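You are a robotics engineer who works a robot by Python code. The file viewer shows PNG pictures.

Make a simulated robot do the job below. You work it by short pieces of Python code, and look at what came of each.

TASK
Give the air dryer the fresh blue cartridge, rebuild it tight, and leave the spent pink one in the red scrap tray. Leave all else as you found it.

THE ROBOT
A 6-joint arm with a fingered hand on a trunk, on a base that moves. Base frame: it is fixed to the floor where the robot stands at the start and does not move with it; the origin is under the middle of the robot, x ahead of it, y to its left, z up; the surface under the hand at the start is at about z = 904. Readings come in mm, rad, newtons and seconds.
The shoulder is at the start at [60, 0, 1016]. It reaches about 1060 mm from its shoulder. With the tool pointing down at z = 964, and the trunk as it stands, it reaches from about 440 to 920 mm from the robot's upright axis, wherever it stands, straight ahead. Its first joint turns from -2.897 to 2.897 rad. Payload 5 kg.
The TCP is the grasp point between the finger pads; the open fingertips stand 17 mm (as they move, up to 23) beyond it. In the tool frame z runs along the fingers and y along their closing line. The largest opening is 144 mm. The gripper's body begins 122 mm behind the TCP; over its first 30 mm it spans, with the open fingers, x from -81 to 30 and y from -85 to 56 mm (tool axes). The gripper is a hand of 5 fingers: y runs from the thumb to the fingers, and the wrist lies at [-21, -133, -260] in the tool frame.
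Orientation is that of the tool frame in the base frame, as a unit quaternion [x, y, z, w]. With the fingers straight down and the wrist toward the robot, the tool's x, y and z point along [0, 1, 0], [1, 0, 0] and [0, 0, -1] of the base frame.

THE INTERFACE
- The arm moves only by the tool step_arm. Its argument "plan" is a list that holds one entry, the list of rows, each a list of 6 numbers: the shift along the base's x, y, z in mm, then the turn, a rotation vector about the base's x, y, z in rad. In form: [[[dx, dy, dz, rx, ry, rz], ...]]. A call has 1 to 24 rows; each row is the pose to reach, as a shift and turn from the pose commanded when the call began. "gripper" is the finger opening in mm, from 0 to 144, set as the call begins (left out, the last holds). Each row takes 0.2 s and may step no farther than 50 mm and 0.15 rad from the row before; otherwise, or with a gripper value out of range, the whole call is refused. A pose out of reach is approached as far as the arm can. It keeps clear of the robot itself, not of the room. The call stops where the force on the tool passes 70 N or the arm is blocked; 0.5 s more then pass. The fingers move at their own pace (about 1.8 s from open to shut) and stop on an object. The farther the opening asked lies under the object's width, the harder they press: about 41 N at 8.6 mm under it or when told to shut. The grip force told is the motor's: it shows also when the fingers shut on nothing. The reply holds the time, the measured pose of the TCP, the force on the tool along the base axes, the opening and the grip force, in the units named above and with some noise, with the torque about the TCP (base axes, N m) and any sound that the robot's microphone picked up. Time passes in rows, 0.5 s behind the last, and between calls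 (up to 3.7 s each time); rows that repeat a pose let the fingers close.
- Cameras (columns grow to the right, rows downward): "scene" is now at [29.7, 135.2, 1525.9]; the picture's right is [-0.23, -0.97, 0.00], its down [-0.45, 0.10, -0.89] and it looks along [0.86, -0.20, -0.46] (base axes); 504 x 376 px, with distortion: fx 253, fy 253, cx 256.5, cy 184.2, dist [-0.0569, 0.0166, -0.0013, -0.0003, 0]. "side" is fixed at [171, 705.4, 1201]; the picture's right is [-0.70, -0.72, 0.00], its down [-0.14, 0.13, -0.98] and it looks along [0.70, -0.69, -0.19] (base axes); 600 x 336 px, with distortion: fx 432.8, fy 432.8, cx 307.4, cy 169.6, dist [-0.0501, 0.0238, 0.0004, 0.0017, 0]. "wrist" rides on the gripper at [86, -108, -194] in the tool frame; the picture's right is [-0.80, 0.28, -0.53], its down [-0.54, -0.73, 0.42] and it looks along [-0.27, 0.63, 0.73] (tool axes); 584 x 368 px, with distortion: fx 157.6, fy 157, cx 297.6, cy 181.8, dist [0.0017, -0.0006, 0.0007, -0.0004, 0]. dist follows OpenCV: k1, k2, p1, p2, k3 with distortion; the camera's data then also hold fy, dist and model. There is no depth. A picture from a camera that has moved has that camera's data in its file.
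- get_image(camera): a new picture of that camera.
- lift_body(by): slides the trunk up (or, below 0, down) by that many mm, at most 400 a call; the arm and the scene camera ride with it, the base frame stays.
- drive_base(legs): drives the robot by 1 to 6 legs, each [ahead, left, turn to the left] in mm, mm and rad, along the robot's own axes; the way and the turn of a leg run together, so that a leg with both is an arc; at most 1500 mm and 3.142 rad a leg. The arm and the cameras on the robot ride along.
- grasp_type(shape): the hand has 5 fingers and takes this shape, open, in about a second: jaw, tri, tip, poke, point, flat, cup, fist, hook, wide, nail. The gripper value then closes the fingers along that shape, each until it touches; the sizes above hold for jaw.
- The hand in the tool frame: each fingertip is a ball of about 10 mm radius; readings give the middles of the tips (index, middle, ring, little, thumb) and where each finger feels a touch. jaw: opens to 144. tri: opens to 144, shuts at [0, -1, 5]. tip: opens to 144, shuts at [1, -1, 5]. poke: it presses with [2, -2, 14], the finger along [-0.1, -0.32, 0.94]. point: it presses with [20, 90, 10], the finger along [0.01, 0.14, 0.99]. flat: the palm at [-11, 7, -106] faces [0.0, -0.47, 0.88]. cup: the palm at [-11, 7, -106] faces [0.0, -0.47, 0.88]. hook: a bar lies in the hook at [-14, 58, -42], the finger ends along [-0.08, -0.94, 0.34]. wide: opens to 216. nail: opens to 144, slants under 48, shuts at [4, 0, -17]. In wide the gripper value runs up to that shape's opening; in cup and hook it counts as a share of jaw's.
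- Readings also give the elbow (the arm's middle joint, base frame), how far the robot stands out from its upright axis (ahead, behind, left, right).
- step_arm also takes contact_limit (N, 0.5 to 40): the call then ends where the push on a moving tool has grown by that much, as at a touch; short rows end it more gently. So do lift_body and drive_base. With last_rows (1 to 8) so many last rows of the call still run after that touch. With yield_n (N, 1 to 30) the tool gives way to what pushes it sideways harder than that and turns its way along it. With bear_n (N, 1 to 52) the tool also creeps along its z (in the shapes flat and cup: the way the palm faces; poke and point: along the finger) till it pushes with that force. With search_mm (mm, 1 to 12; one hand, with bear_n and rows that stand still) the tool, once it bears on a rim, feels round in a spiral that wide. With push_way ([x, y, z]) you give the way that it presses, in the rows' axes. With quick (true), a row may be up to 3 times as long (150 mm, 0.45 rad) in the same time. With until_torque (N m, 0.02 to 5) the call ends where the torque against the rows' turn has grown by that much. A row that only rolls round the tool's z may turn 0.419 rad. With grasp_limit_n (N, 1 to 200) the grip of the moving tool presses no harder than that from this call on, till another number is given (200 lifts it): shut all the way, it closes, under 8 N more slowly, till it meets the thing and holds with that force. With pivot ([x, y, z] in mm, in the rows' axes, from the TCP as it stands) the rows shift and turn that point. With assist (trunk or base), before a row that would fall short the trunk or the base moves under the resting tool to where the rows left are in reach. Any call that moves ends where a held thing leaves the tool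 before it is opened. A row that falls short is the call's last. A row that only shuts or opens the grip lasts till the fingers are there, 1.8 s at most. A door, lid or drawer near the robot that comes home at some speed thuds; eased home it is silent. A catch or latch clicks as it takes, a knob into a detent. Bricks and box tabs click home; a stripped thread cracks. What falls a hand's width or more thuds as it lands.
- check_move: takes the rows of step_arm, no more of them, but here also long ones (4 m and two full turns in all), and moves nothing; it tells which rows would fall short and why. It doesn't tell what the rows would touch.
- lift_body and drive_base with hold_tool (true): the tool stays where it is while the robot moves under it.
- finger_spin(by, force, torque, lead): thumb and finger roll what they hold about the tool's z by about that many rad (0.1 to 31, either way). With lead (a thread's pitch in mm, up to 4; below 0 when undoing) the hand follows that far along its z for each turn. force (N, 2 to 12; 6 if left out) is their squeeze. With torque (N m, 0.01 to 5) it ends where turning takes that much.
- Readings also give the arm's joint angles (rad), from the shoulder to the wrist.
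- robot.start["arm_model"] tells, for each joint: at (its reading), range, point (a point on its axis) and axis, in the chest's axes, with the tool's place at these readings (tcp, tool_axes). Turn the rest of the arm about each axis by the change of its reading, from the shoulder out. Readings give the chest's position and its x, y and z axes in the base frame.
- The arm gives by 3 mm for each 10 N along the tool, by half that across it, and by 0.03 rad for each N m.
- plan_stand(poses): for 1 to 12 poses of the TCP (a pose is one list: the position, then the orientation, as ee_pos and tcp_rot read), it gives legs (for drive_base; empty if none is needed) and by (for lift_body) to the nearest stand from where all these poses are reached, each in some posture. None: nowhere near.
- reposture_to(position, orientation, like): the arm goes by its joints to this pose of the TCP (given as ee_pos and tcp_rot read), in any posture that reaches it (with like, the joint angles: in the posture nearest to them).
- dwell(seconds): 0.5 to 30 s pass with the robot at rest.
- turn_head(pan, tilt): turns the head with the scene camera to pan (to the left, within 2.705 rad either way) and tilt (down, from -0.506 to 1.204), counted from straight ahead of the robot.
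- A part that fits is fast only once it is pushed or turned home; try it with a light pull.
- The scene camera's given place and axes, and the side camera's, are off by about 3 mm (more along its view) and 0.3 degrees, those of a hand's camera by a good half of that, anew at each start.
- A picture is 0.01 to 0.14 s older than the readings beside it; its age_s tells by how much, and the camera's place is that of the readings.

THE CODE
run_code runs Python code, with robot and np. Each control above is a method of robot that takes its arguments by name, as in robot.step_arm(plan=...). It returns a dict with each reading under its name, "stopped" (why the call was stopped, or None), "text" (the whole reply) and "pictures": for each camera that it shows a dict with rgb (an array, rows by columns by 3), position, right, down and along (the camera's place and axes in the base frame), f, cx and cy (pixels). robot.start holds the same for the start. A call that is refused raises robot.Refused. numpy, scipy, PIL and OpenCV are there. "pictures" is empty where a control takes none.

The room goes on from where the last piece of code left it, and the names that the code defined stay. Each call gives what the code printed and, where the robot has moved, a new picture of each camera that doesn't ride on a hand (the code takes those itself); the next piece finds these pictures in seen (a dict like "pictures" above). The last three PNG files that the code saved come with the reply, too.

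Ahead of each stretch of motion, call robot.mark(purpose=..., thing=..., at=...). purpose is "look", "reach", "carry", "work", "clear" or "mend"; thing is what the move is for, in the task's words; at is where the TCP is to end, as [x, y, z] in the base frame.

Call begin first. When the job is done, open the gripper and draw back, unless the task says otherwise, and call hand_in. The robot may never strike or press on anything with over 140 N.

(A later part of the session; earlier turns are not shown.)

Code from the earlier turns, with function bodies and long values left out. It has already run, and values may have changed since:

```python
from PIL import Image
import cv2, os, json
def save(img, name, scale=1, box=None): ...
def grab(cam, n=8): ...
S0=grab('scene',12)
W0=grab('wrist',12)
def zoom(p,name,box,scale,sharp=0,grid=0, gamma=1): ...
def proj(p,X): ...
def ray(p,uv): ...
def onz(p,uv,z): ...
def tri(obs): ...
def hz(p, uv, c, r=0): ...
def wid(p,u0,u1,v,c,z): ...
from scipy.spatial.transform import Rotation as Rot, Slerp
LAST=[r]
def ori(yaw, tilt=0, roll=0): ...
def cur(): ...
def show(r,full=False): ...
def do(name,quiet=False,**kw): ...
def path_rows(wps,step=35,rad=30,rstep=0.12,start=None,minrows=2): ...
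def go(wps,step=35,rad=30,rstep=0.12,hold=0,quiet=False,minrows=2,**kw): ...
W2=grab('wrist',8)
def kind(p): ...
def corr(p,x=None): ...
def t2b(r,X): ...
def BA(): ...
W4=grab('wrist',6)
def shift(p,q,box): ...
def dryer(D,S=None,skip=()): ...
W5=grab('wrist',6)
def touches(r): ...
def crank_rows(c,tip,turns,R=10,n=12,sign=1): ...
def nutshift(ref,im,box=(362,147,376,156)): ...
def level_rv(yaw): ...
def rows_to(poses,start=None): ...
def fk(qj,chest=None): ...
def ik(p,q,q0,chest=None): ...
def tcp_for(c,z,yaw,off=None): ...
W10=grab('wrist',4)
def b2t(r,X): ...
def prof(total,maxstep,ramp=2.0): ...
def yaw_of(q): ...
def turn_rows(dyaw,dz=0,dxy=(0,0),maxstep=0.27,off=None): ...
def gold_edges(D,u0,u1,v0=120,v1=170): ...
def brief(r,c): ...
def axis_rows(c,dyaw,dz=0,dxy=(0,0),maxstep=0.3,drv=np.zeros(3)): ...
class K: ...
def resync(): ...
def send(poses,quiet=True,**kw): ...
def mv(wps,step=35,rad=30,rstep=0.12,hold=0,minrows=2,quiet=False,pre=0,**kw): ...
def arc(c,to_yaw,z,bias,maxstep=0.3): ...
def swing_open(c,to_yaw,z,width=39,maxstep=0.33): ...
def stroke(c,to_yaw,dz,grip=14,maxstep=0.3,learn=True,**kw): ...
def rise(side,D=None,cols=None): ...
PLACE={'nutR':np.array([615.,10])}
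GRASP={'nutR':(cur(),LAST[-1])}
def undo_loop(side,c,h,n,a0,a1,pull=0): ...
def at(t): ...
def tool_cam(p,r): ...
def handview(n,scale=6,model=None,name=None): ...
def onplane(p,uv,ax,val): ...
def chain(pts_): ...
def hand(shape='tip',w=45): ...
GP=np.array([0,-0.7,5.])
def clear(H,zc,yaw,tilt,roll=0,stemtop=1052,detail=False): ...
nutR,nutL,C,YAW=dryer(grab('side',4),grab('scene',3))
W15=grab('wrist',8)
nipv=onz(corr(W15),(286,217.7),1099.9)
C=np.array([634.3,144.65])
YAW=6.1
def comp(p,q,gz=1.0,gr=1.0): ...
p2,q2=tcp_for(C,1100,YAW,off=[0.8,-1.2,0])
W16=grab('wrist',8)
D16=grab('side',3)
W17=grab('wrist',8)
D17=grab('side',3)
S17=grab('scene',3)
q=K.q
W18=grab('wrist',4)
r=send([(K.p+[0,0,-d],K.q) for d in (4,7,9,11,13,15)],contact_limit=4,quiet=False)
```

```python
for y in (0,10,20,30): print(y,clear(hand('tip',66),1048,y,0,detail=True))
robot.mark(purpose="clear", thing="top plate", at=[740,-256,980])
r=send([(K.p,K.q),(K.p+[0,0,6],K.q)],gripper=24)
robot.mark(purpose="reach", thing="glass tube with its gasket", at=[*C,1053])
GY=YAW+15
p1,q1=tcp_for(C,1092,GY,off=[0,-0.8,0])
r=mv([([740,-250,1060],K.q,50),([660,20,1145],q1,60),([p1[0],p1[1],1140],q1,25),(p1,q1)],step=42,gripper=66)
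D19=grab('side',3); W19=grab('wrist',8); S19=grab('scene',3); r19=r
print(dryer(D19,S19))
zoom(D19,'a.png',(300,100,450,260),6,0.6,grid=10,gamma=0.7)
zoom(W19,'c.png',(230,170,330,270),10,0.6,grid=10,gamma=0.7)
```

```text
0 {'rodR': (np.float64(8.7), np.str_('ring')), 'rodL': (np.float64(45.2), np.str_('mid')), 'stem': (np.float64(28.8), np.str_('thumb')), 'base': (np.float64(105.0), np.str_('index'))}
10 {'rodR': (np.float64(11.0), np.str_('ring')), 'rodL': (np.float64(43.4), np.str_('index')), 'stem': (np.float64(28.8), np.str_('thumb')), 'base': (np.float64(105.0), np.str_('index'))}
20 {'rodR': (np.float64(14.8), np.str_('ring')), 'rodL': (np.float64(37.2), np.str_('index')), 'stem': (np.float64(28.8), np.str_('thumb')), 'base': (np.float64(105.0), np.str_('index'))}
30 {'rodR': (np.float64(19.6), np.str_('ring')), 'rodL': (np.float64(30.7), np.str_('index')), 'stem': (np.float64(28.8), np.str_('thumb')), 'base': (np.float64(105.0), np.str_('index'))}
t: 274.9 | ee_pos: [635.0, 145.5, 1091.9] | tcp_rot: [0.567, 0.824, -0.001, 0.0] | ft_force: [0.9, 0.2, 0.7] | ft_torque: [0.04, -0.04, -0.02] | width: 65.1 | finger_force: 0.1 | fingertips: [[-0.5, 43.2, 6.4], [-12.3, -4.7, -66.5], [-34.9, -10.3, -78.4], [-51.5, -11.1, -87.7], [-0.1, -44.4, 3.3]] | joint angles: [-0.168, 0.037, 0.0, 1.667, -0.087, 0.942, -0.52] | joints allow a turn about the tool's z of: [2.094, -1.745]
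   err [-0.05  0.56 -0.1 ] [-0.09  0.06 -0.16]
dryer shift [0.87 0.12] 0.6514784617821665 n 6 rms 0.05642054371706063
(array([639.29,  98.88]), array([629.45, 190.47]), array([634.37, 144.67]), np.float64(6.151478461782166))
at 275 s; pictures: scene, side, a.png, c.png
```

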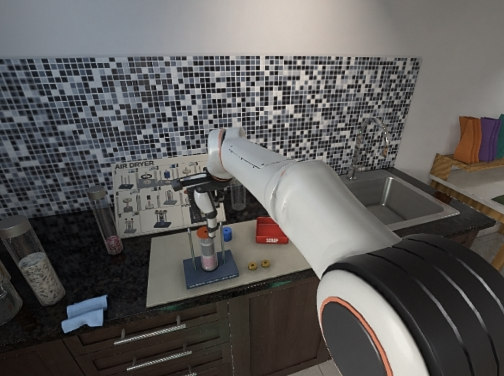

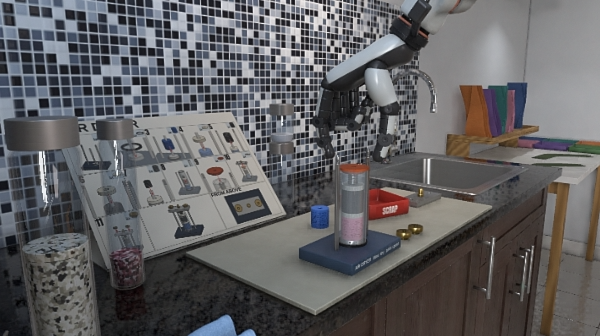

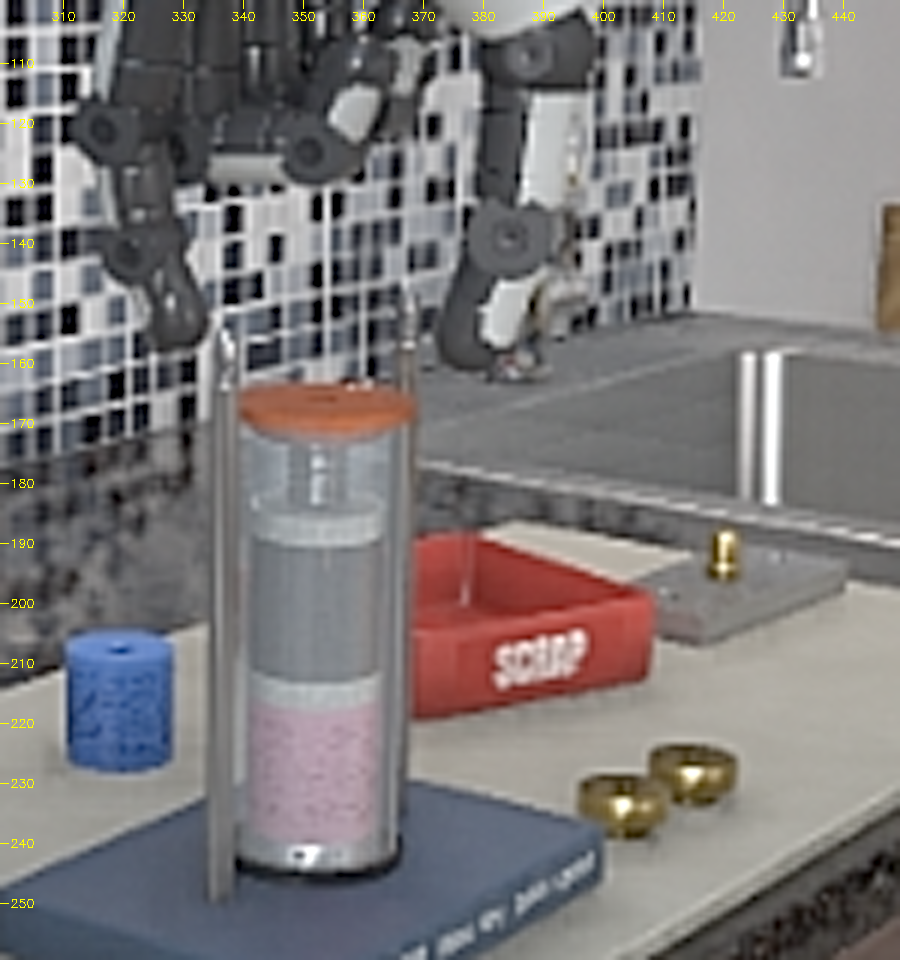

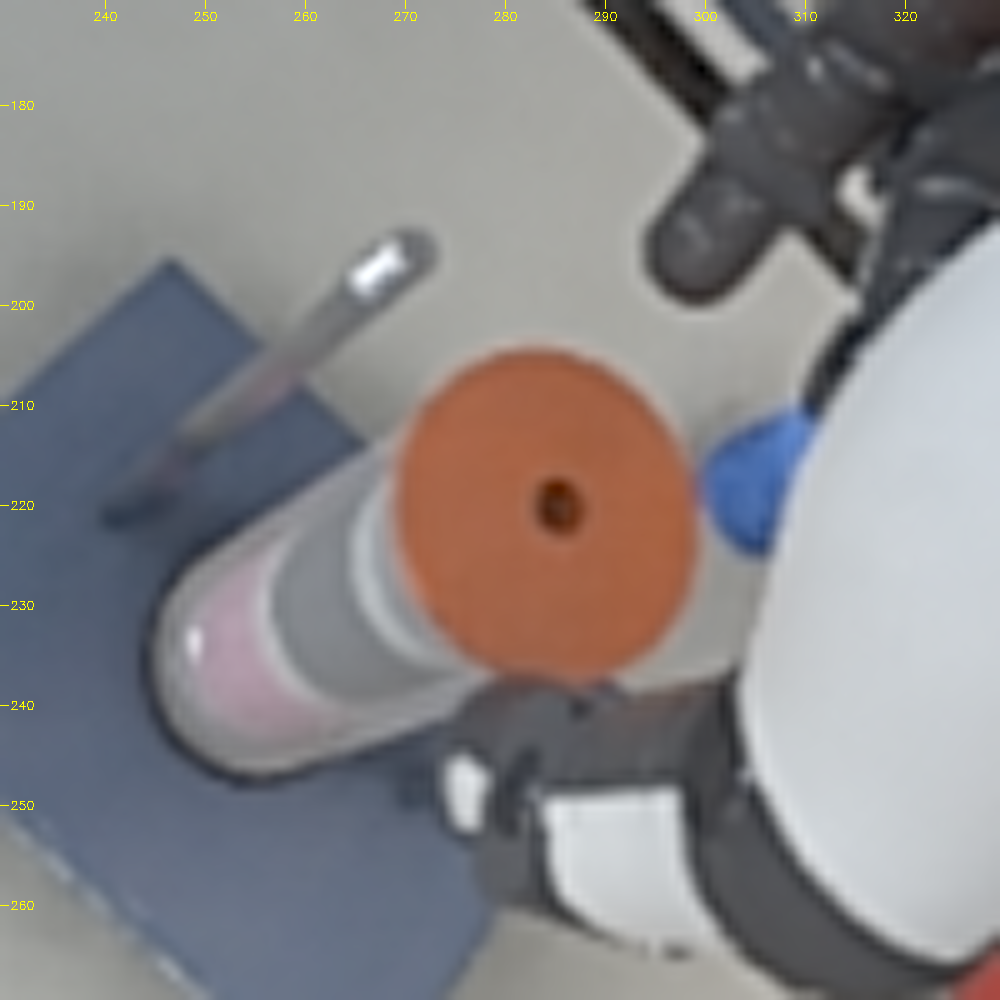

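```python
print(onz(corr(W19),(285.3,220.2),1065), tri([(corr(W19),(285.3,220.2)),(corr(D19),(353.6,166))]))
C=np.array([634.35,144.65]); YAW=6.15
p2,q2=tcp_for(C,1053,GY,off=[0,-0.8,0])
r=mv([comp(p2,q2,0.6,0.5)],step=8,contact_limit=5,gripper=61,quiet=True); brief(r,C)
r=send([(K.p,K.q)],gripper=0,grasp_limit_n=11,quiet=False); print(touches(r))
W20=grab('wrist',8); D20=grab('side',3); r20=r
GRASP['glass_up']=(K.p.copy(),K.q,cur())
zoom(D20,'a.png',(305,120,405,260),7,0.6,grid=10,gamma=0.7)
zoom(W20,'c.png',(230,170,330,270),9,0.6,grid=10,gamma=0.7)
```

```text
[ 636.05  145.31 1065.  ] (array([ 634.2 ,  144.78, 1065.8 ]), [array([-0.25,  0.88]), array([-0.78, -0.31])])
  t 277.3 yaw 15 exy [0.3  0.24] z 1051.2 F [-0.1, -0.4, -0.6] Tz 0.03 w 60.2 touch []  
t: 278.8 | ee_pos: [635.4, 144.6, 1051.2] | tcp_rot: [0.567, 0.824, -0.001, 0.0] | ft_force: [0.1, -0.5, 0.4] | mean force: [0.11, -0.05, 0.14] | ft_torque: [0.0, 0.02, 0.03] | width: 44.3 | finger_force: 11.3 | fingertips: [[0.2, 32.3, 6.5], [-11.5, -4.2, -75.2], [-35.1, -10.3, -84.4], [-50.8, -10.6, -94.4], [0.1, -32.9, 3.0]] | touch: [[-0.2, 23.3, 6.0], -, -, -, [-0.2, -25.5, 4.2]] | joint angles: [-0.166, 0.045, 0.0, 1.751, -0.038, 0.834, -0.515] | joints allow a turn about the tool's z of: [2.269, -1.745]
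[array([ 657.23,  152.73, 1045.16]), None, None, None, array([ 611.65,  135.29, 1047.04])]
at 279 s; pictures: scene, side, a.png, c.png
```

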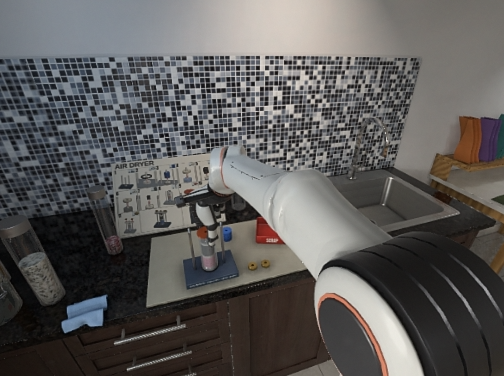

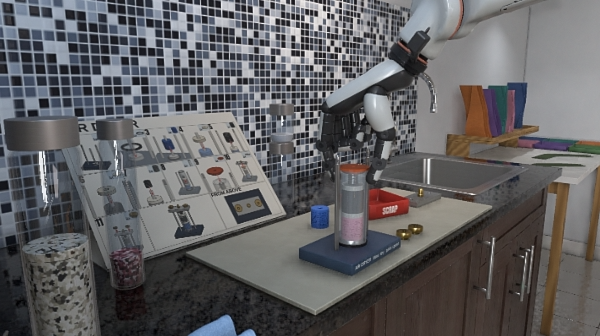

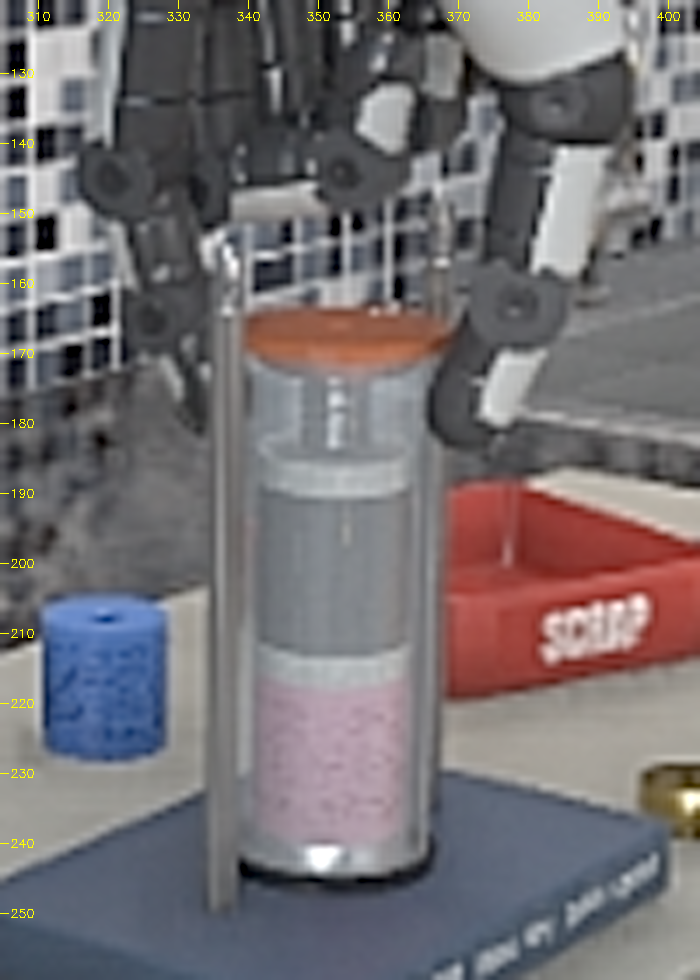

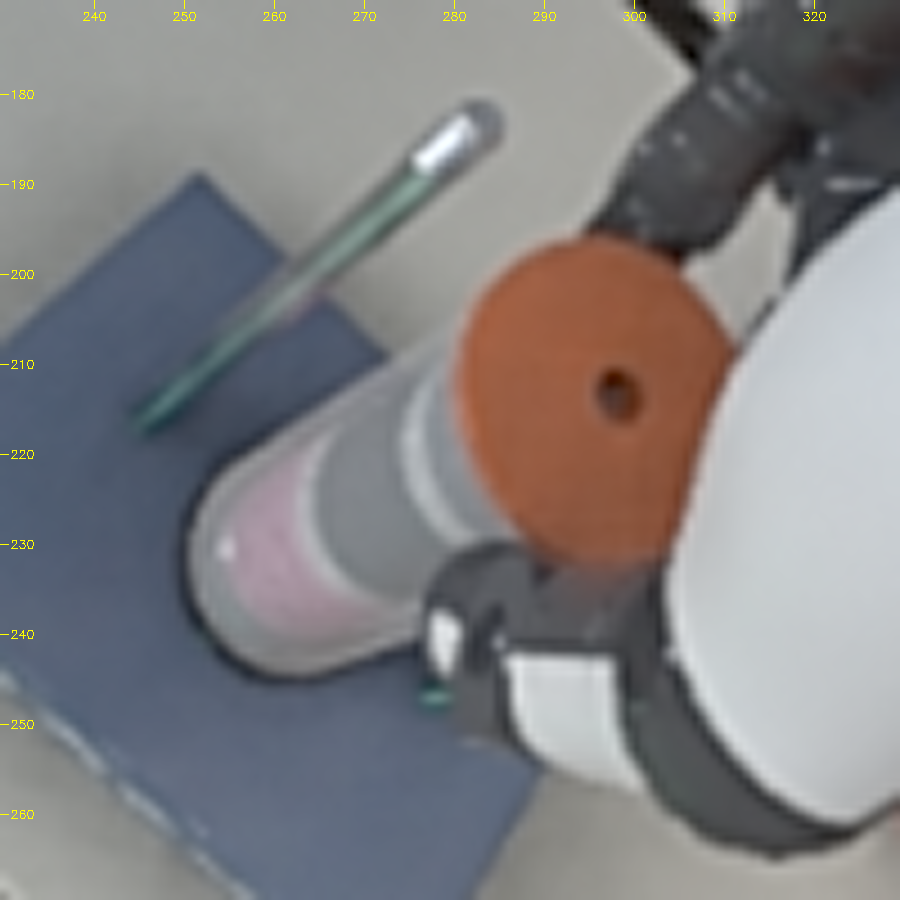

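```python
PLACE['glass']=np.array([715.,285])
robot.mark(purpose="carry", thing="glass tube with its gasket to the mat", at=[*PLACE['glass'],1027])
r=send([(K.p+[0,0,d],K.q) for d in (2,5,10,15,20,25)],contact_limit=7); brief(r,C)
D21=grab('side',2)
if not r['stopped']:
    r=mv([(K.p+[0,0,150],K.q)],step=14,quiet=False)
D22=grab('side',4); W22=grab('wrist',8); S22=grab('scene',3); r22=r
a=zoom(D21,'a.png',(315,130,395,260),7,0.6,grid=10,gamma=0.7)
zoom(D22,'b.png',(315,40,395,260),6,0.6,grid=10,gamma=0.7)
zoom(W22,'c.png',(220,170,330,280),9,0.6,grid=10,gamma=0.7)
```

```text
t 280.3 yaw 15 exy [ 0.1  -0.76] z 1078.2 F [0.5, -0.7, -0.6] Tz 0.02 w 44.3 touch [[-0.5, 23.8, 6.5], [-0.9, -24.9, 4.2]]  
t: 283.4 | ee_pos: [636.5, 143.3, 1227.1] | tcp_rot: [0.567, 0.824, -0.001, 0.001] | ft_force: [0.4, 0.0, -0.2] | ft_torque: [-0.01, 0.01, 0.04] | width: 44.2 | finger_force: 11.5 | fingertips: [[0.2, 32.3, 6.5], [-12.2, -1.4, -84.1], [-36.2, -5.6, -93.1], [-53.4, -6.8, -99.5], [0.0, -33.2, 3.6]] | touch: [[-0.8, 24.7, 5.4], -, -, -, [-0.9, -25.5, 3.4]] | joint angles: [-0.164, 0.091, 0.0, 1.271, -0.253, 1.356, -0.597] | joints allow a turn about the tool's z of: [1.571, -1.222]
   err [ 1.36 -1.08 -0.96] [-0.21  0.   -0.25]
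at 283 s; pictures: scene, side, a.png, b.png, c.png
```

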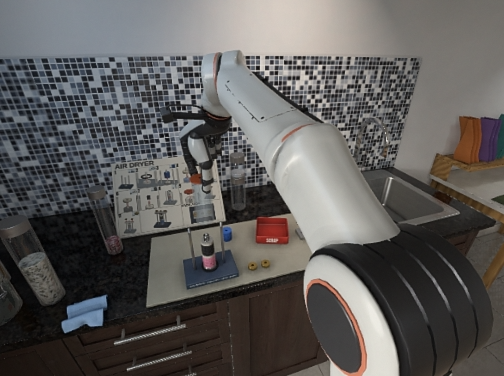

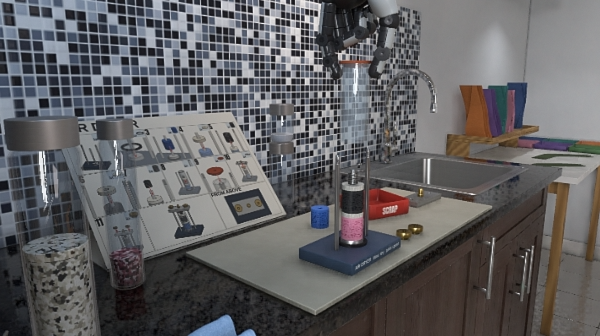

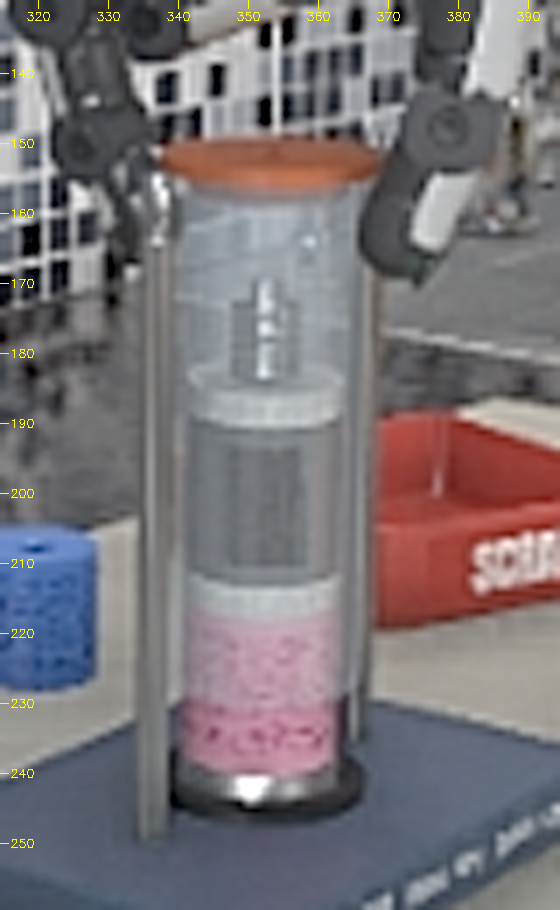

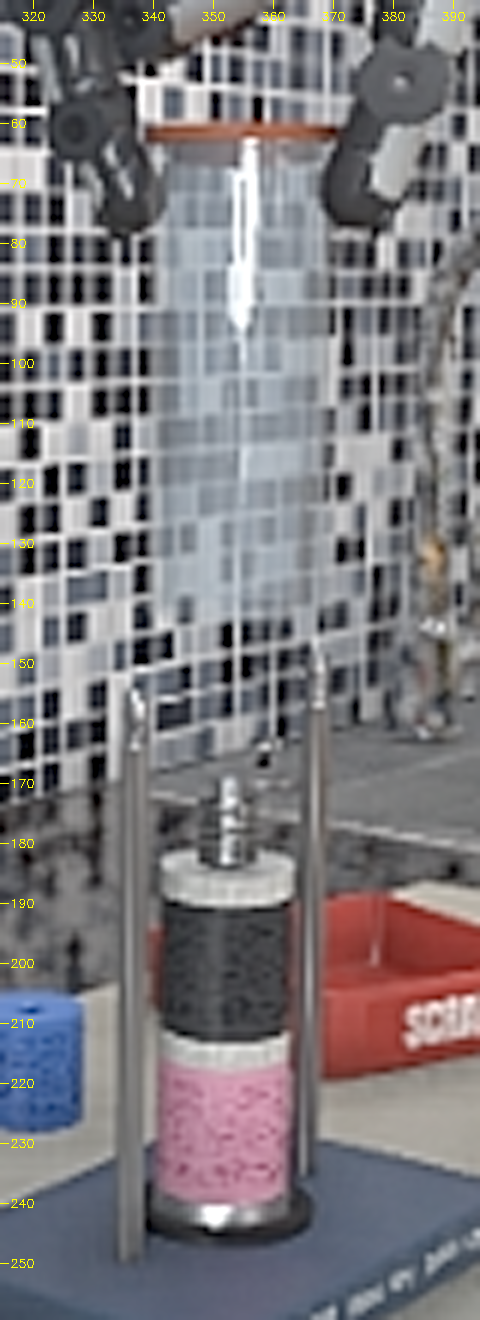

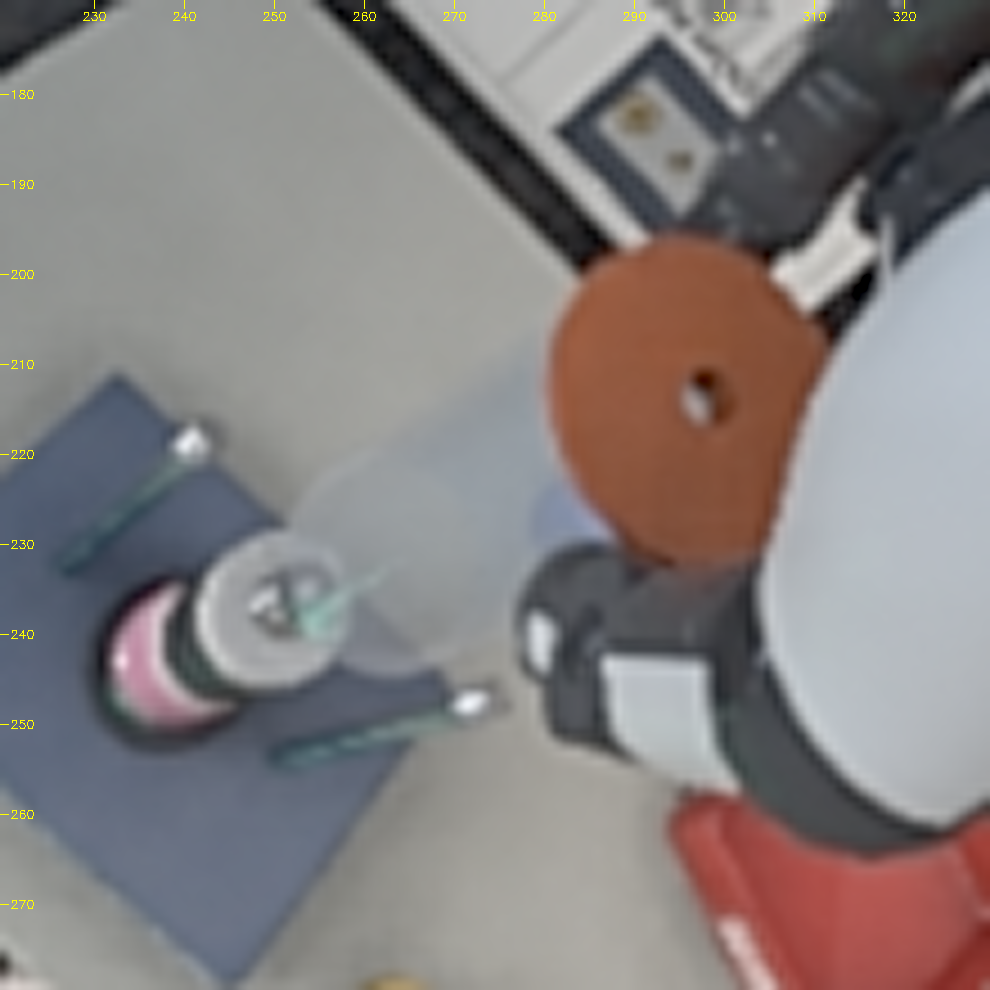

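```python
q=K.q
r=mv([([650,170,1238],q,15),([*PLACE['glass'],1235],q,55),([*PLACE['glass'],1038],q)],step=30)
r=send([(K.p+[0,0,-d],K.q) for d in (4,7,9,11,13,15,17)],contact_limit=2.5,quiet=False)
GRASP['glass']=(cur(),LAST[-1])
D23=grab('side',4); W23=grab('wrist',6); r23=r
zoom(D23,'b.png',(200,120,400,290),6,0.6,grid=10,gamma=0.7)
zoom(W23,'c.png',(220,170,330,280),9,0.6,grid=10,gamma=0.7)
```

```text
t: 286.9 | ee_pos: [715.6, 284.4, 1037.5] | tcp_rot: [0.567, 0.824, -0.001, 0.0] | ft_force: [-0.1, 0.6, -1.5] | ft_torque: [-0.01, -0.02, -0.01] | width: 44.2 | finger_force: 11.1 | fingertips: [[0.2, 32.3, 6.5], [-12.2, -1.4, -84.1], [-36.2, -5.6, -93.1], [-53.4, -6.8, -99.5], [0.0, -33.2, 3.6]] | touch: [[0.1, 24.6, 6.2], -, -, -, [-1.2, -25.7, 3.9]] | joint angles: [-0.384, 0.384, 0.0, 1.358, -0.248, 0.88, -0.202] | joints allow a turn about the tool's z of: [1.571, -1.222]
   err [ 0.6 -0.6 -0.5] [-0.14  0.1  -0.25]
t: 288.6 | ee_pos: [715.8, 285.2, 1027.7] | tcp_rot: [0.567, 0.824, -0.001, 0.001] | ft_force: [0.2, 1.1, -0.1] | ft_torque: [0.01, -0.04, -0.02] | width: 44.3 | finger_force: 10.9 | fingertips: [[0.2, 32.3, 6.5], [-12.2, -1.4, -84.1], [-36.2, -5.6, -93.1], [-53.4, -6.8, -99.5], [0.0, -33.2, 3.6]] | touch: [[0.5, 25.5, 6.4], -, -, -, [-0.4, -24.6, 3.4]] | joint angles: [-0.384, 0.387, 0.0, 1.377, -0.243, 0.853, -0.194] | joints allow a turn about the tool's z of: [1.571, -1.222] | stopped in row 6: the force on the tool changed by as much as was asked; the commanded pose now lies on the row's line, as far along as the tool got
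at 289 s; pictures: scene, side, b.png, c.png
```

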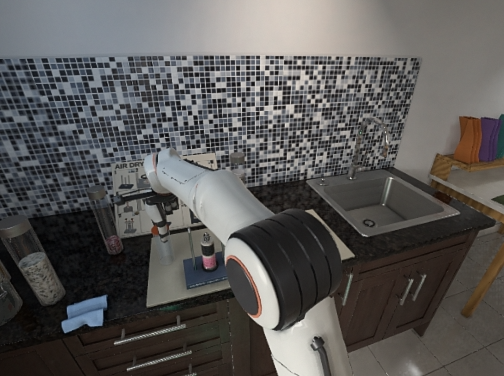

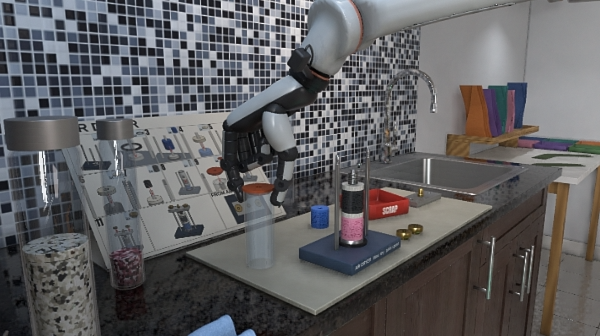

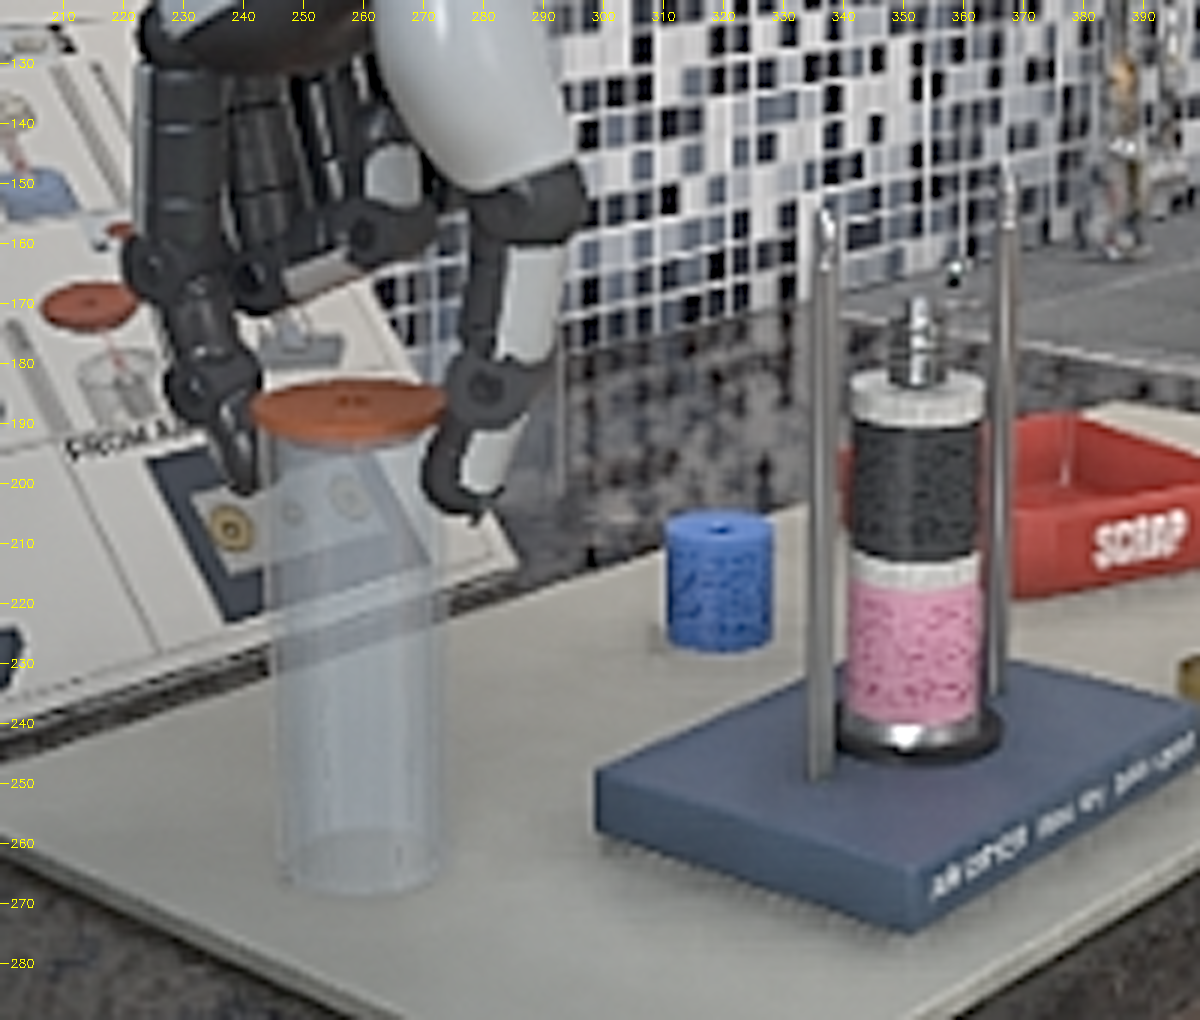

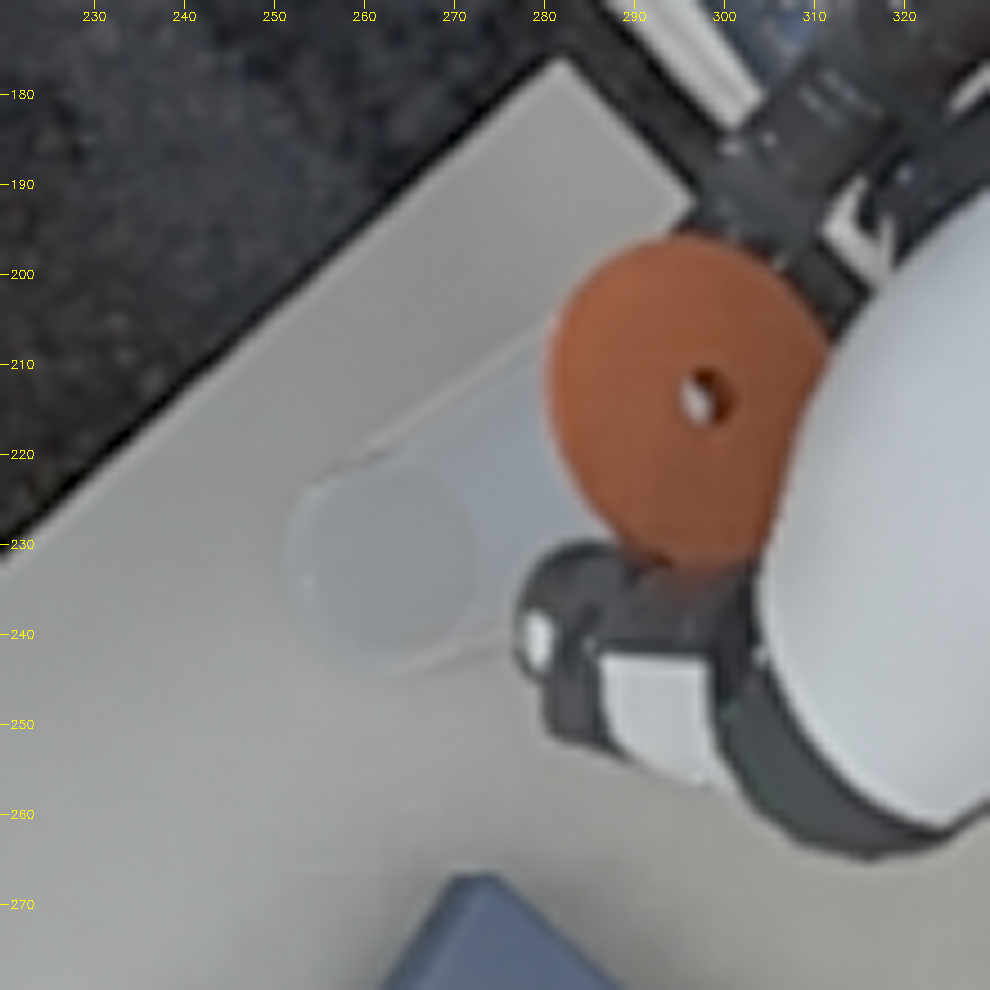

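```python
def ring(c,r,z,n=48): return np.array([[c[0]+r*np.cos(a),c[1]+r*np.sin(a),z] for a in np.linspace(0,2*np.pi,n,endpoint=False)])
def overlay(p,name,box,scale,sets,gamma=0.7,grid=10):
    c=zoom(p,name,box,scale,0.6,grid=grid,gamma=gamma); pc=corr(p)
    for X,col in sets:
        for u in proj(pc,X): cv2.circle(c,(int(round((u[0]-box[0]+.5)*scale)),int(round((u[1]-box[1]+.5)*scale))),1,col,-1)
    Image.fromarray(c).save(name); return c
overlay(D23,'a.png',(325,145,380,255),12,[(ring(C,19,z),(255,255,0)) for z in (938,978,986,1026,1034)]+[(ring(C,8,z),(0,255,0)) for z in (1034,1056)]+[(ring(C,3,1064,12),(255,0,0))]+[(ring(c,2.5,1090,12),(255,0,0)) for c in (nutR,nutL)])
W18c=corr(W18)
print(onz(W18c,(268.5,153.3),944),onz(W18c,(203,186),944))
W4c=corr(W4)
for uv in [(274,151.5),(302,155.5),(280,186)]: print(onz(W4c,uv,944))
print(tri([(W4c,(274,151.5)),(corr(W0),(279.3,143.8)),(corr(S0),(256.3,216.3))]),tri([(W4c,(302,155.5)),(W18c,(268.5,153.3)),(corr(S0),(286,217.5))]))
print(tri([(corr(D23),(319.5,207.3)),(W4c,(240.9,176.2)),(corr(W10),(242.3,174.1)),(corr(W2),(287.2,196.3)),(corr(W5),(289.2,191.2))]))
print(tri([(corr(D19),(403.2,230.8)),(corr(S19),(251,265.8))]))
zoom(S19,'b.png',(235,205,335,285),10,0.6,grid=5)
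```

```text
[ 810.5  -168.58  944.  ] [ 700.19 -138.12  944.  ]
[842.4  -59.58 944.  ]
[ 813.27 -167.44  944.  ]
[730.46 -24.23 944.  ]
(array([840.57, -57.11, 946.47]), [array([-0.05,  0.15]), array([ 0.15, -0.56]), array([0.26, 0.31])]) (array([ 813.14, -169.71,  942.4 ]), [array([0.2 , 0.19]), array([0.91, 0.12]), array([-0.43,  0.14])])
(array([782.3 ,  74.  , 947.48]), [array([-0.32, -0.11]), array([-0.01,  0.41]), array([-0.37,  0.14]), array([ 0.16, -0.15]), array([0.38, 0.29])])
(array([610.95,  15.45, 922.88]), [array([0.21, 0.23]), array([-0.07, -0.18])])
at 289 s; pictures: a.png, b.png
```

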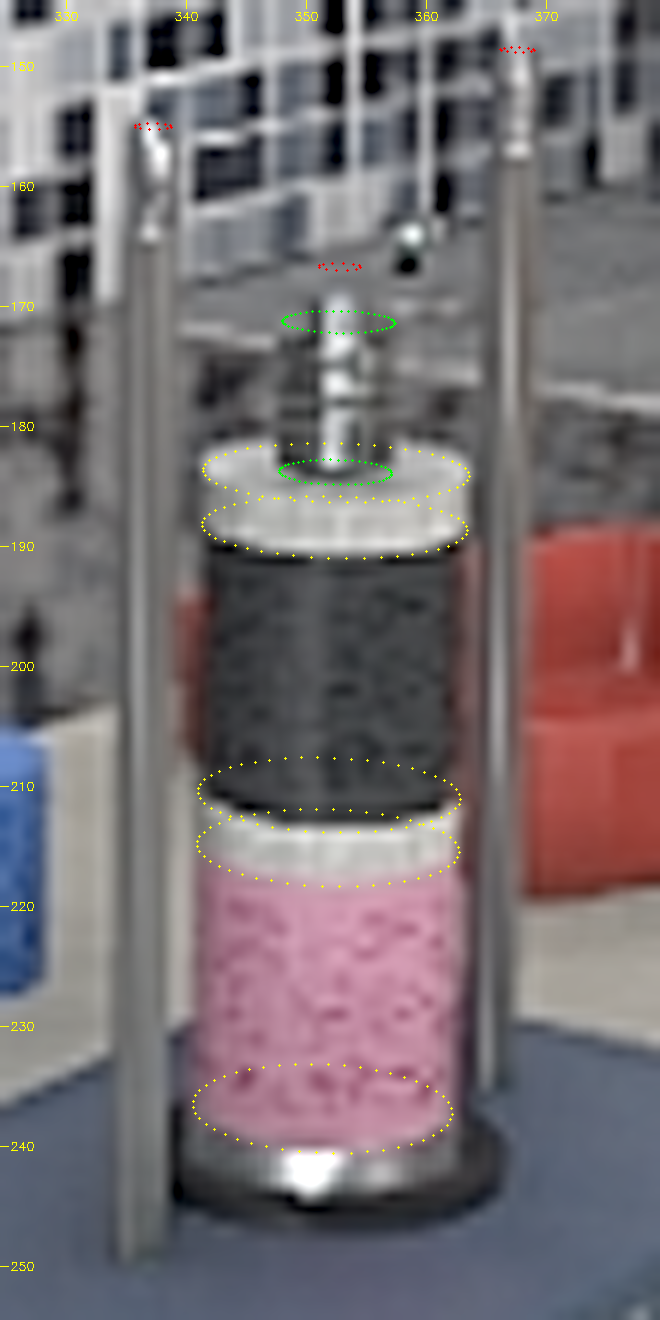

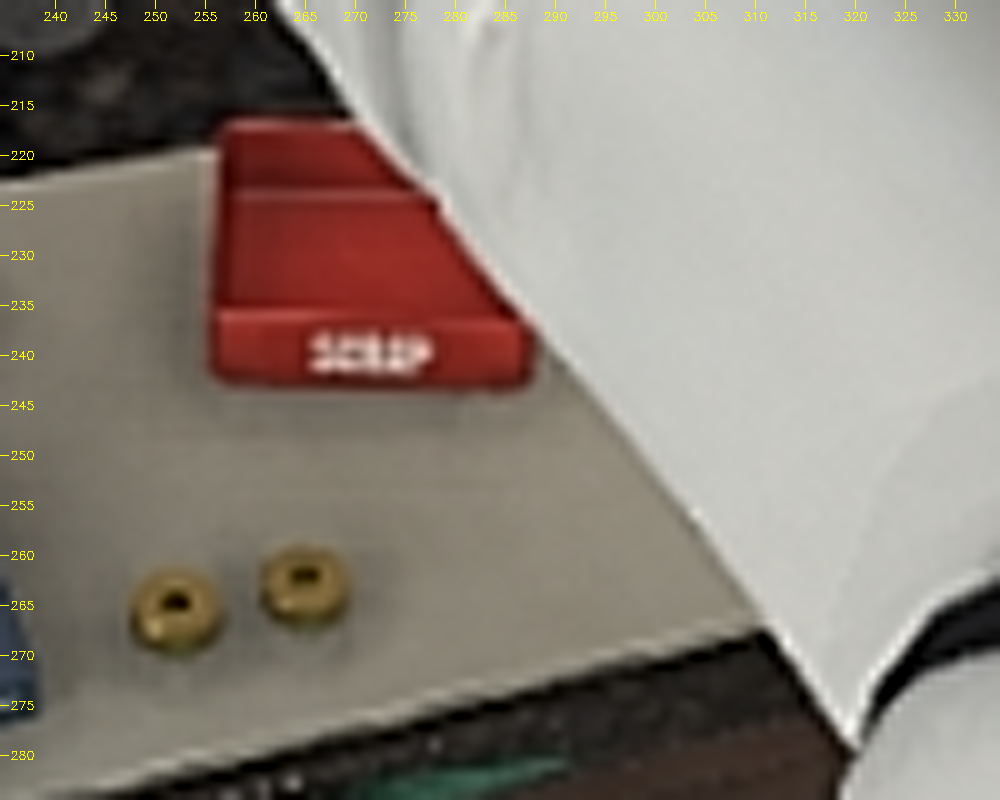

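```python
print(tri([(corr(D19),(403.2,230.8)),(corr(S19),(252.2,264.7))]),tri([(corr(D19),(414.8,225.8)),(corr(S19),(265,262.1))]))
NR=np.array([614.8,9.7]); NL=np.array([617.0,-32.5]); BLUE=np.array([782.,74.1])
TRAY=np.array([[730,-24],[700,-138],[812,-169],[842,-58.]])
def d_cyl(P,c,r,z0,z1):
    a=np.linalg.norm(P[:,:2]-c,axis=1)-r; b=np.maximum(P[:,2]-z1,z0-P[:,2])
    return np.where((a<0)&(b<0),np.maximum(a,b),np.hypot(np.clip(a,0,None),np.clip(b,0,None)))
def d_box(P,c,yaw,hx,hy,z1):
    q=Rot.from_euler('z',-yaw,degrees=True).apply(P-np.r_[c,0]); a=np.c_[abs(q[:,0])-hx,abs(q[:,1])-hy,q[:,2]-z1]
    return np.linalg.norm(np.clip(a,0,None),axis=1)+np.minimum(a.max(1),0)
def d_tray(P):
    d=np.full(len(P),1e9)
    for a,b in zip(TRAY,np.roll(TRAY,-1,0)):
        t=np.clip((P[:,:2]-a)@(b-a)/((b-a)@(b-a)),0,1); h=np.linalg.norm(P[:,:2]-(a+t[:,None]*(b-a)),axis=1)
        d=np.minimum(d,np.hypot(h,np.clip(P[:,2]-943,0,None))-2)
    return d
OBST={'rodR':lambda P:d_cyl(P,nutR,4,900,1090),'rodL':lambda P:d_cyl(P,nutL,4,900,1090),'stem':lambda P:d_cyl(P,C,4,900,1060),
 'base':lambda P:d_box(P,C,YAW,55,80,929),'mat':lambda P:P[:,2]-908,'tray':d_tray,'plate':lambda P:np.minimum(d_box(P,[740,-255],6,27,62,922),d_cyl(P,[740,-255],7,900,943)),
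 'glass':lambda P:d_cyl(P,[715,285],27,900,1041),'blue':lambda P:d_cyl(P,BLUE,19,900,948),'NR':lambda P:d_cyl(P,NR,19,900,932),'NL':lambda P:d_cyl(P,NL,19,900,932),
 'jar':lambda P:d_cyl(P,[985,-25],35,900,1130)}
HC={}
def scene_clear(p,q,w=46,skip=(),extra={},top=3):
    if w not in HC:
        X,rad,L=hand('tip',w); HC[w]=(np.vstack([X,[[86,-108,-194],[50,-108,-205]]]),np.r_[rad,28,15],np.r_[L,['cam','cam']])
    X,rad,L=HC[w]; P=q.apply(X)+p; out=[]
    for n,f in {**OBST,**extra}.items():
        if n in skip: continue
        d=f(P)-rad; out.append((round(float(d.min()),1),n,str(L[d.argmin()])))
    return sorted(out)[:top]
def gpose(c,zc,yaw,tilt=45,gp=None):
    q=ori(yaw,tilt); return np.r_[c,zc]-q.apply(GP if gp is None else gp),q
qj=LAST[-1]['joint angles']
def test(n,c,zc,yaw,tilt,w=48,skip=(),extra={}):
    p,q=gpose(c,zc,yaw,tilt); j,e=ik(p,q,[0.2,0.3,0,1.6,0.8,0.9,-0.8]); print(n,yaw,tilt,scene_clear(p,q,w,skip,extra),j,round(e,1))
for y in (31,34,37):
    for t in (43,47): test('pink',C,969,y,t)
test('disc2',C,1031.5,34,46); test('hover',C,1110,34,46)
test('spring',C,1049,21,0,26); test('spring mat',[690,32],923,6,0,26,skip=('mat',))
DARK=np.array([632.,-200]); SPR=np.array([690.,32])
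ex={'dark':lambda P:d_cyl(P,DARK,19,900,948),'spring':lambda P:d_cyl(P,SPR,8,900,930)}
for y in (0,10,20,34):
    test('NR',NR,929.5,y,46,skip=('NR',),extra=ex); test('NL',NL,929.5,y,46,skip=('NL',),extra=ex); test('dark',DARK,939,y,46)
for y in (20,34,50,65): test('blue',BLUE,939,y,46,skip=('blue',),extra={'spring':ex['spring']})
for y in (0,20,34):
    for t in (30,46): test('tray',[765,-85],943,y,t)
```

```text
(array([615.02,  10.31, 921.34]), [array([-0.11, -0.12]), array([0.03, 0.1 ])]) (array([616.22, -32.81, 921.46]), [array([-0.25, -0.26]), array([0.08, 0.21])])
pink 31 43 [(7.9, 'rodR', 'mid'), (19.8, 'stem', 'thumb'), (28.3, 'base', 'index')] [ 0.16  0.47  0.    1.62  0.66  1.4  -1.34] 0.0
pink 31 47 [(9.3, 'rodR', 'mid'), (19.8, 'stem', 'thumb'), (28.6, 'base', 'index')] [ 0.18  0.5   0.    1.6   0.67  1.46 -1.35] 0.0
pink 34 43 [(10.3, 'rodR', 'mid'), (19.8, 'stem', 'thumb'), (27.9, 'rodL', 'index')] [ 0.16  0.5   0.    1.57  0.61  1.46 -1.37] 0.0
pink 34 47 [(11.7, 'rodR', 'mid'), (19.8, 'stem', 'thumb'), (27.7, 'rodL', 'index')] [ 0.18  0.54  0.    1.55  0.62  1.52 -1.38] 0.0
pink 37 43 [(10.7, 'rodR', 'thumb'), (19.8, 'stem', 'thumb'), (26.1, 'rodL', 'index')] [ 0.16  0.53  0.    1.52  0.57  1.51 -1.4 ] 0.0
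pink 37 47 [(10.6, 'rodR', 'thumb'), (19.8, 'stem', 'thumb'), (25.9, 'rodL', 'index')] [ 0.17  0.57  0.    1.49  0.58  1.58 -1.41] 0.0
disc2 34 46 [(11.4, 'rodR', 'mid'), (19.8, 'stem', 'thumb'), (27.7, 'rodL', 'index')] [ 0.17  0.46  0.    1.49  0.56  1.59 -1.29] 0.0
hover 34 46 [(31.1, 'rodR', 'thumb'), (31.4, 'rodL', 'index'), (47.8, 'stem', 'index')] [ 0.17  0.42  0.    1.36  0.48  1.71 -1.19] 0.0
spring 21 0 [(8.8, 'stem', 'thumb'), (13.7, 'rodR', 'ring'), (31.9, 'rodL', 'index')] [-0.17  0.05  0.    1.75 -0.03  0.83 -0.52] 0.0
spring mat 6 0 [(14.3, 'NR', 'thumb'), (26.1, 'base', 'thumb'), (27.8, 'tray', 'ring')] [ 0.01  0.24  0.    1.83  0.03  0.5  -0.36] 0.0
NR 0 46 [(5.0, 'NL', 'ring'), (10.0, 'mat', 'index'), (25.6, 'spring', 'index')] [ 0.43  0.28  0.    2.02  1.02  1.09 -1.36] 0.0
NL 0 46 [(10.0, 'mat', 'index'), (10.1, 'dark', 'palm'), (23.9, 'NR', 'thumb')] [ 0.51  0.33  0.    1.95  0.94  1.16 -1.37] 0.0
dark 0 46 [(19.5, 'mat', 'index'), (31.1, 'plate', 'index'), (57.0, 'tray', 'index')] [ 0.74  0.59  0.    1.53  0.66  1.46 -1.39] 0.0
NR 10 46 [(6.5, 'NL', 'ring'), (10.0, 'mat', 'index'), (20.2, 'spring', 'index')] [ 0.44  0.38  0.    1.88  0.84  1.26 -1.41] 0.0
NL 10 46 [(10.0, 'mat', 'index'), (13.3, 'dark', 'palm'), (21.4, 'NR', 'index')] [ 0.51  0.43  0.    1.81  0.77  1.34 -1.44] 0.0
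dark 10 46 [(19.5, 'mat', 'index'), (29.3, 'plate', 'ring'), (52.4, 'tray', 'index')] [ 0.73  0.7   0.    1.35  0.5   1.66 -1.48] 0.0
NR 20 46 [(9.4, 'NL', 'ring'), (10.0, 'mat', 'index'), (14.5, 'tray', 'palm')] [ 0.43  0.48  0.    1.73  0.68  1.44 -1.48] 0.0
NL 20 46 [(5.6, 'tray', 'little'), (10.0, 'mat', 'index'), (16.3, 'NR', 'index')] [ 0.49  0.53  0.    1.65  0.61  1.51 -1.51] 0.0
dark 20 46 [(18.7, 'plate', 'little'), (19.5, 'mat', 'index'), (46.6, 'tray', 'index')] [ 0.7   0.82  0.    1.14  0.34  1.87 -1.58] 0.0
NR 34 46 [(1.9, 'tray', 'little'), (2.8, 'NL', 'thumb'), (10.0, 'mat', 'index')] [ 0.4   0.62  0.    1.5   0.47  1.69 -1.6 ] 0.0
NL 34 46 [(-8.3, 'tray', 'little'), (8.3, 'NR', 'index'), (10.0, 'mat', 'index')] [ 0.46  0.68  0.    1.41  0.4   1.77 -1.64] 0.0
dark 34 46 [(7.6, 'plate', 'little'), (19.5, 'mat', 'index'), (37.9, 'tray', 'index')] [ 0.66  1.02  0.    0.79  0.08  2.23 -1.78] 0.0
blue 20 46 [(18.2, 'tray', 'little'), (19.5, 'mat', 'index'), (40.2, 'spring', 'thumb')] [ 0.24  0.85  0.    1.09  0.66  1.41 -1.14] 0.0
blue 34 46 [(19.5, 'mat', 'index'), (29.4, 'tray', 'palm'), (46.9, 'spring', 'thumb')] [ 0.23  1.13  0.    0.6   0.42  1.81 -1.23] 0.0
blue 50 46 [(19.5, 'mat', 'index'), (42.3, 'tray', 'thumb'), (43.0, 'jar', 'palm')] [ 0.21  1.34  0.    0.21  0.23  2.15 -1.41] 36.0
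blue 65 46 [(19.5, 'mat', 'index'), (29.0, 'jar', 'palm'), (45.0, 'tray', 'thumb')] [ 0.18  1.34  0.    0.21  0.08  2.32 -1.66] 77.4
tray 0 30 [(1.3, 'tray', 'thumb'), (22.7, 'mat', 'index'), (47.6, 'plate', 'little')] [ 0.39  0.59  0.    1.39  0.63  1.01 -0.99] 0.0
tray 0 46 [(0.8, 'tray', 'ring'), (23.4, 'plate', 'little'), (23.5, 'mat', 'index')] [ 0.47  0.7   0.    1.33  0.79  1.24 -1.11] 0.0
tray 20 30 [(7.6, 'tray', 'thumb'), (22.7, 'mat', 'index'), (59.6, 'plate', 'little')] [ 0.41  0.81  0.    1.03  0.43  1.45 -1.26] 0.0
tray 20 46 [(-7.8, 'tray', 'little'), (23.5, 'mat', 'index'), (40.6, 'plate', 'little')] [ 0.46  1.01  0.    0.8   0.46  1.73 -1.26] 0.0
tray 34 30 [(7.3, 'tray', 'index'), (22.7, 'mat', 'index'), (69.1, 'plate', 'thumb')] [ 0.4   1.05  0.    0.62  0.23  1.83 -1.45] 0.0
tray 34 46 [(-2.1, 'tray', 'little'), (23.5, 'mat', 'index'), (59.4, 'plate', 'little')] [ 0.44  1.34  0.    0.21  0.23  2.16 -1.38] 16.1
at 289 s; pictures: none, as the robot has not moved
```

```python
robot.mark(purpose="clear", thing="glass tube", at=[715,285,1080])
r=mv([(K.p+[0,0,45],K.q)],pre=1,step=20,gripper=63,quiet=True)
robot.mark(purpose="reach", thing="spring on top of the stack", at=[*C,1054])
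p1,q1=gpose(C,1075,21,0,gp=[0.3,-0.7,5])
r=mv([([712,280,1135],K.q,35),([p1[0],p1[1],1135],q1,25),(p1,q1)],step=32,gripper=29)
D24=grab('side',4); W24=grab('wrist',8); r24=r
overlay(D24,'a.png',(230,110,400,280),6,[])
overlay(W24,'c.png',(240,180,320,260),12,[(ring(C,18.5,1034),(255,255,0)),(ring(C,8,1054.5),(0,255,0)),(ring(C,2.5,1060,12),(255,0,0)),(ring(nutL,2.5,1090,12),(255,0,0))],grid=5)
```

```text
t: 293.6 | ee_pos: [635.0, 143.2, 1079.9] | tcp_rot: [0.567, 0.824, -0.001, 0.0] | ft_force: [0.4, -0.3, -0.1] | ft_torque: [0.01, 0.05, 0.02] | width: 27.9 | finger_force: 0.0 | fingertips: [[0.2, 23.8, 6.3], [-12.6, -4.2, -67.1], [-34.7, -9.4, -78.8], [-52.2, -11.7, -87.8], [0.6, -25.9, 3.7]] | joint angles: [-0.164, 0.037, 0.0, 1.695, -0.07, 0.909, -0.524] | joints allow a turn about the tool's z of: [2.269, -1.745]
   err [-0.11 -1.42 -0.1 ] [-0.09  0.06 -0.06]
at 294 s; pictures: scene, side, a.png, c.png
```

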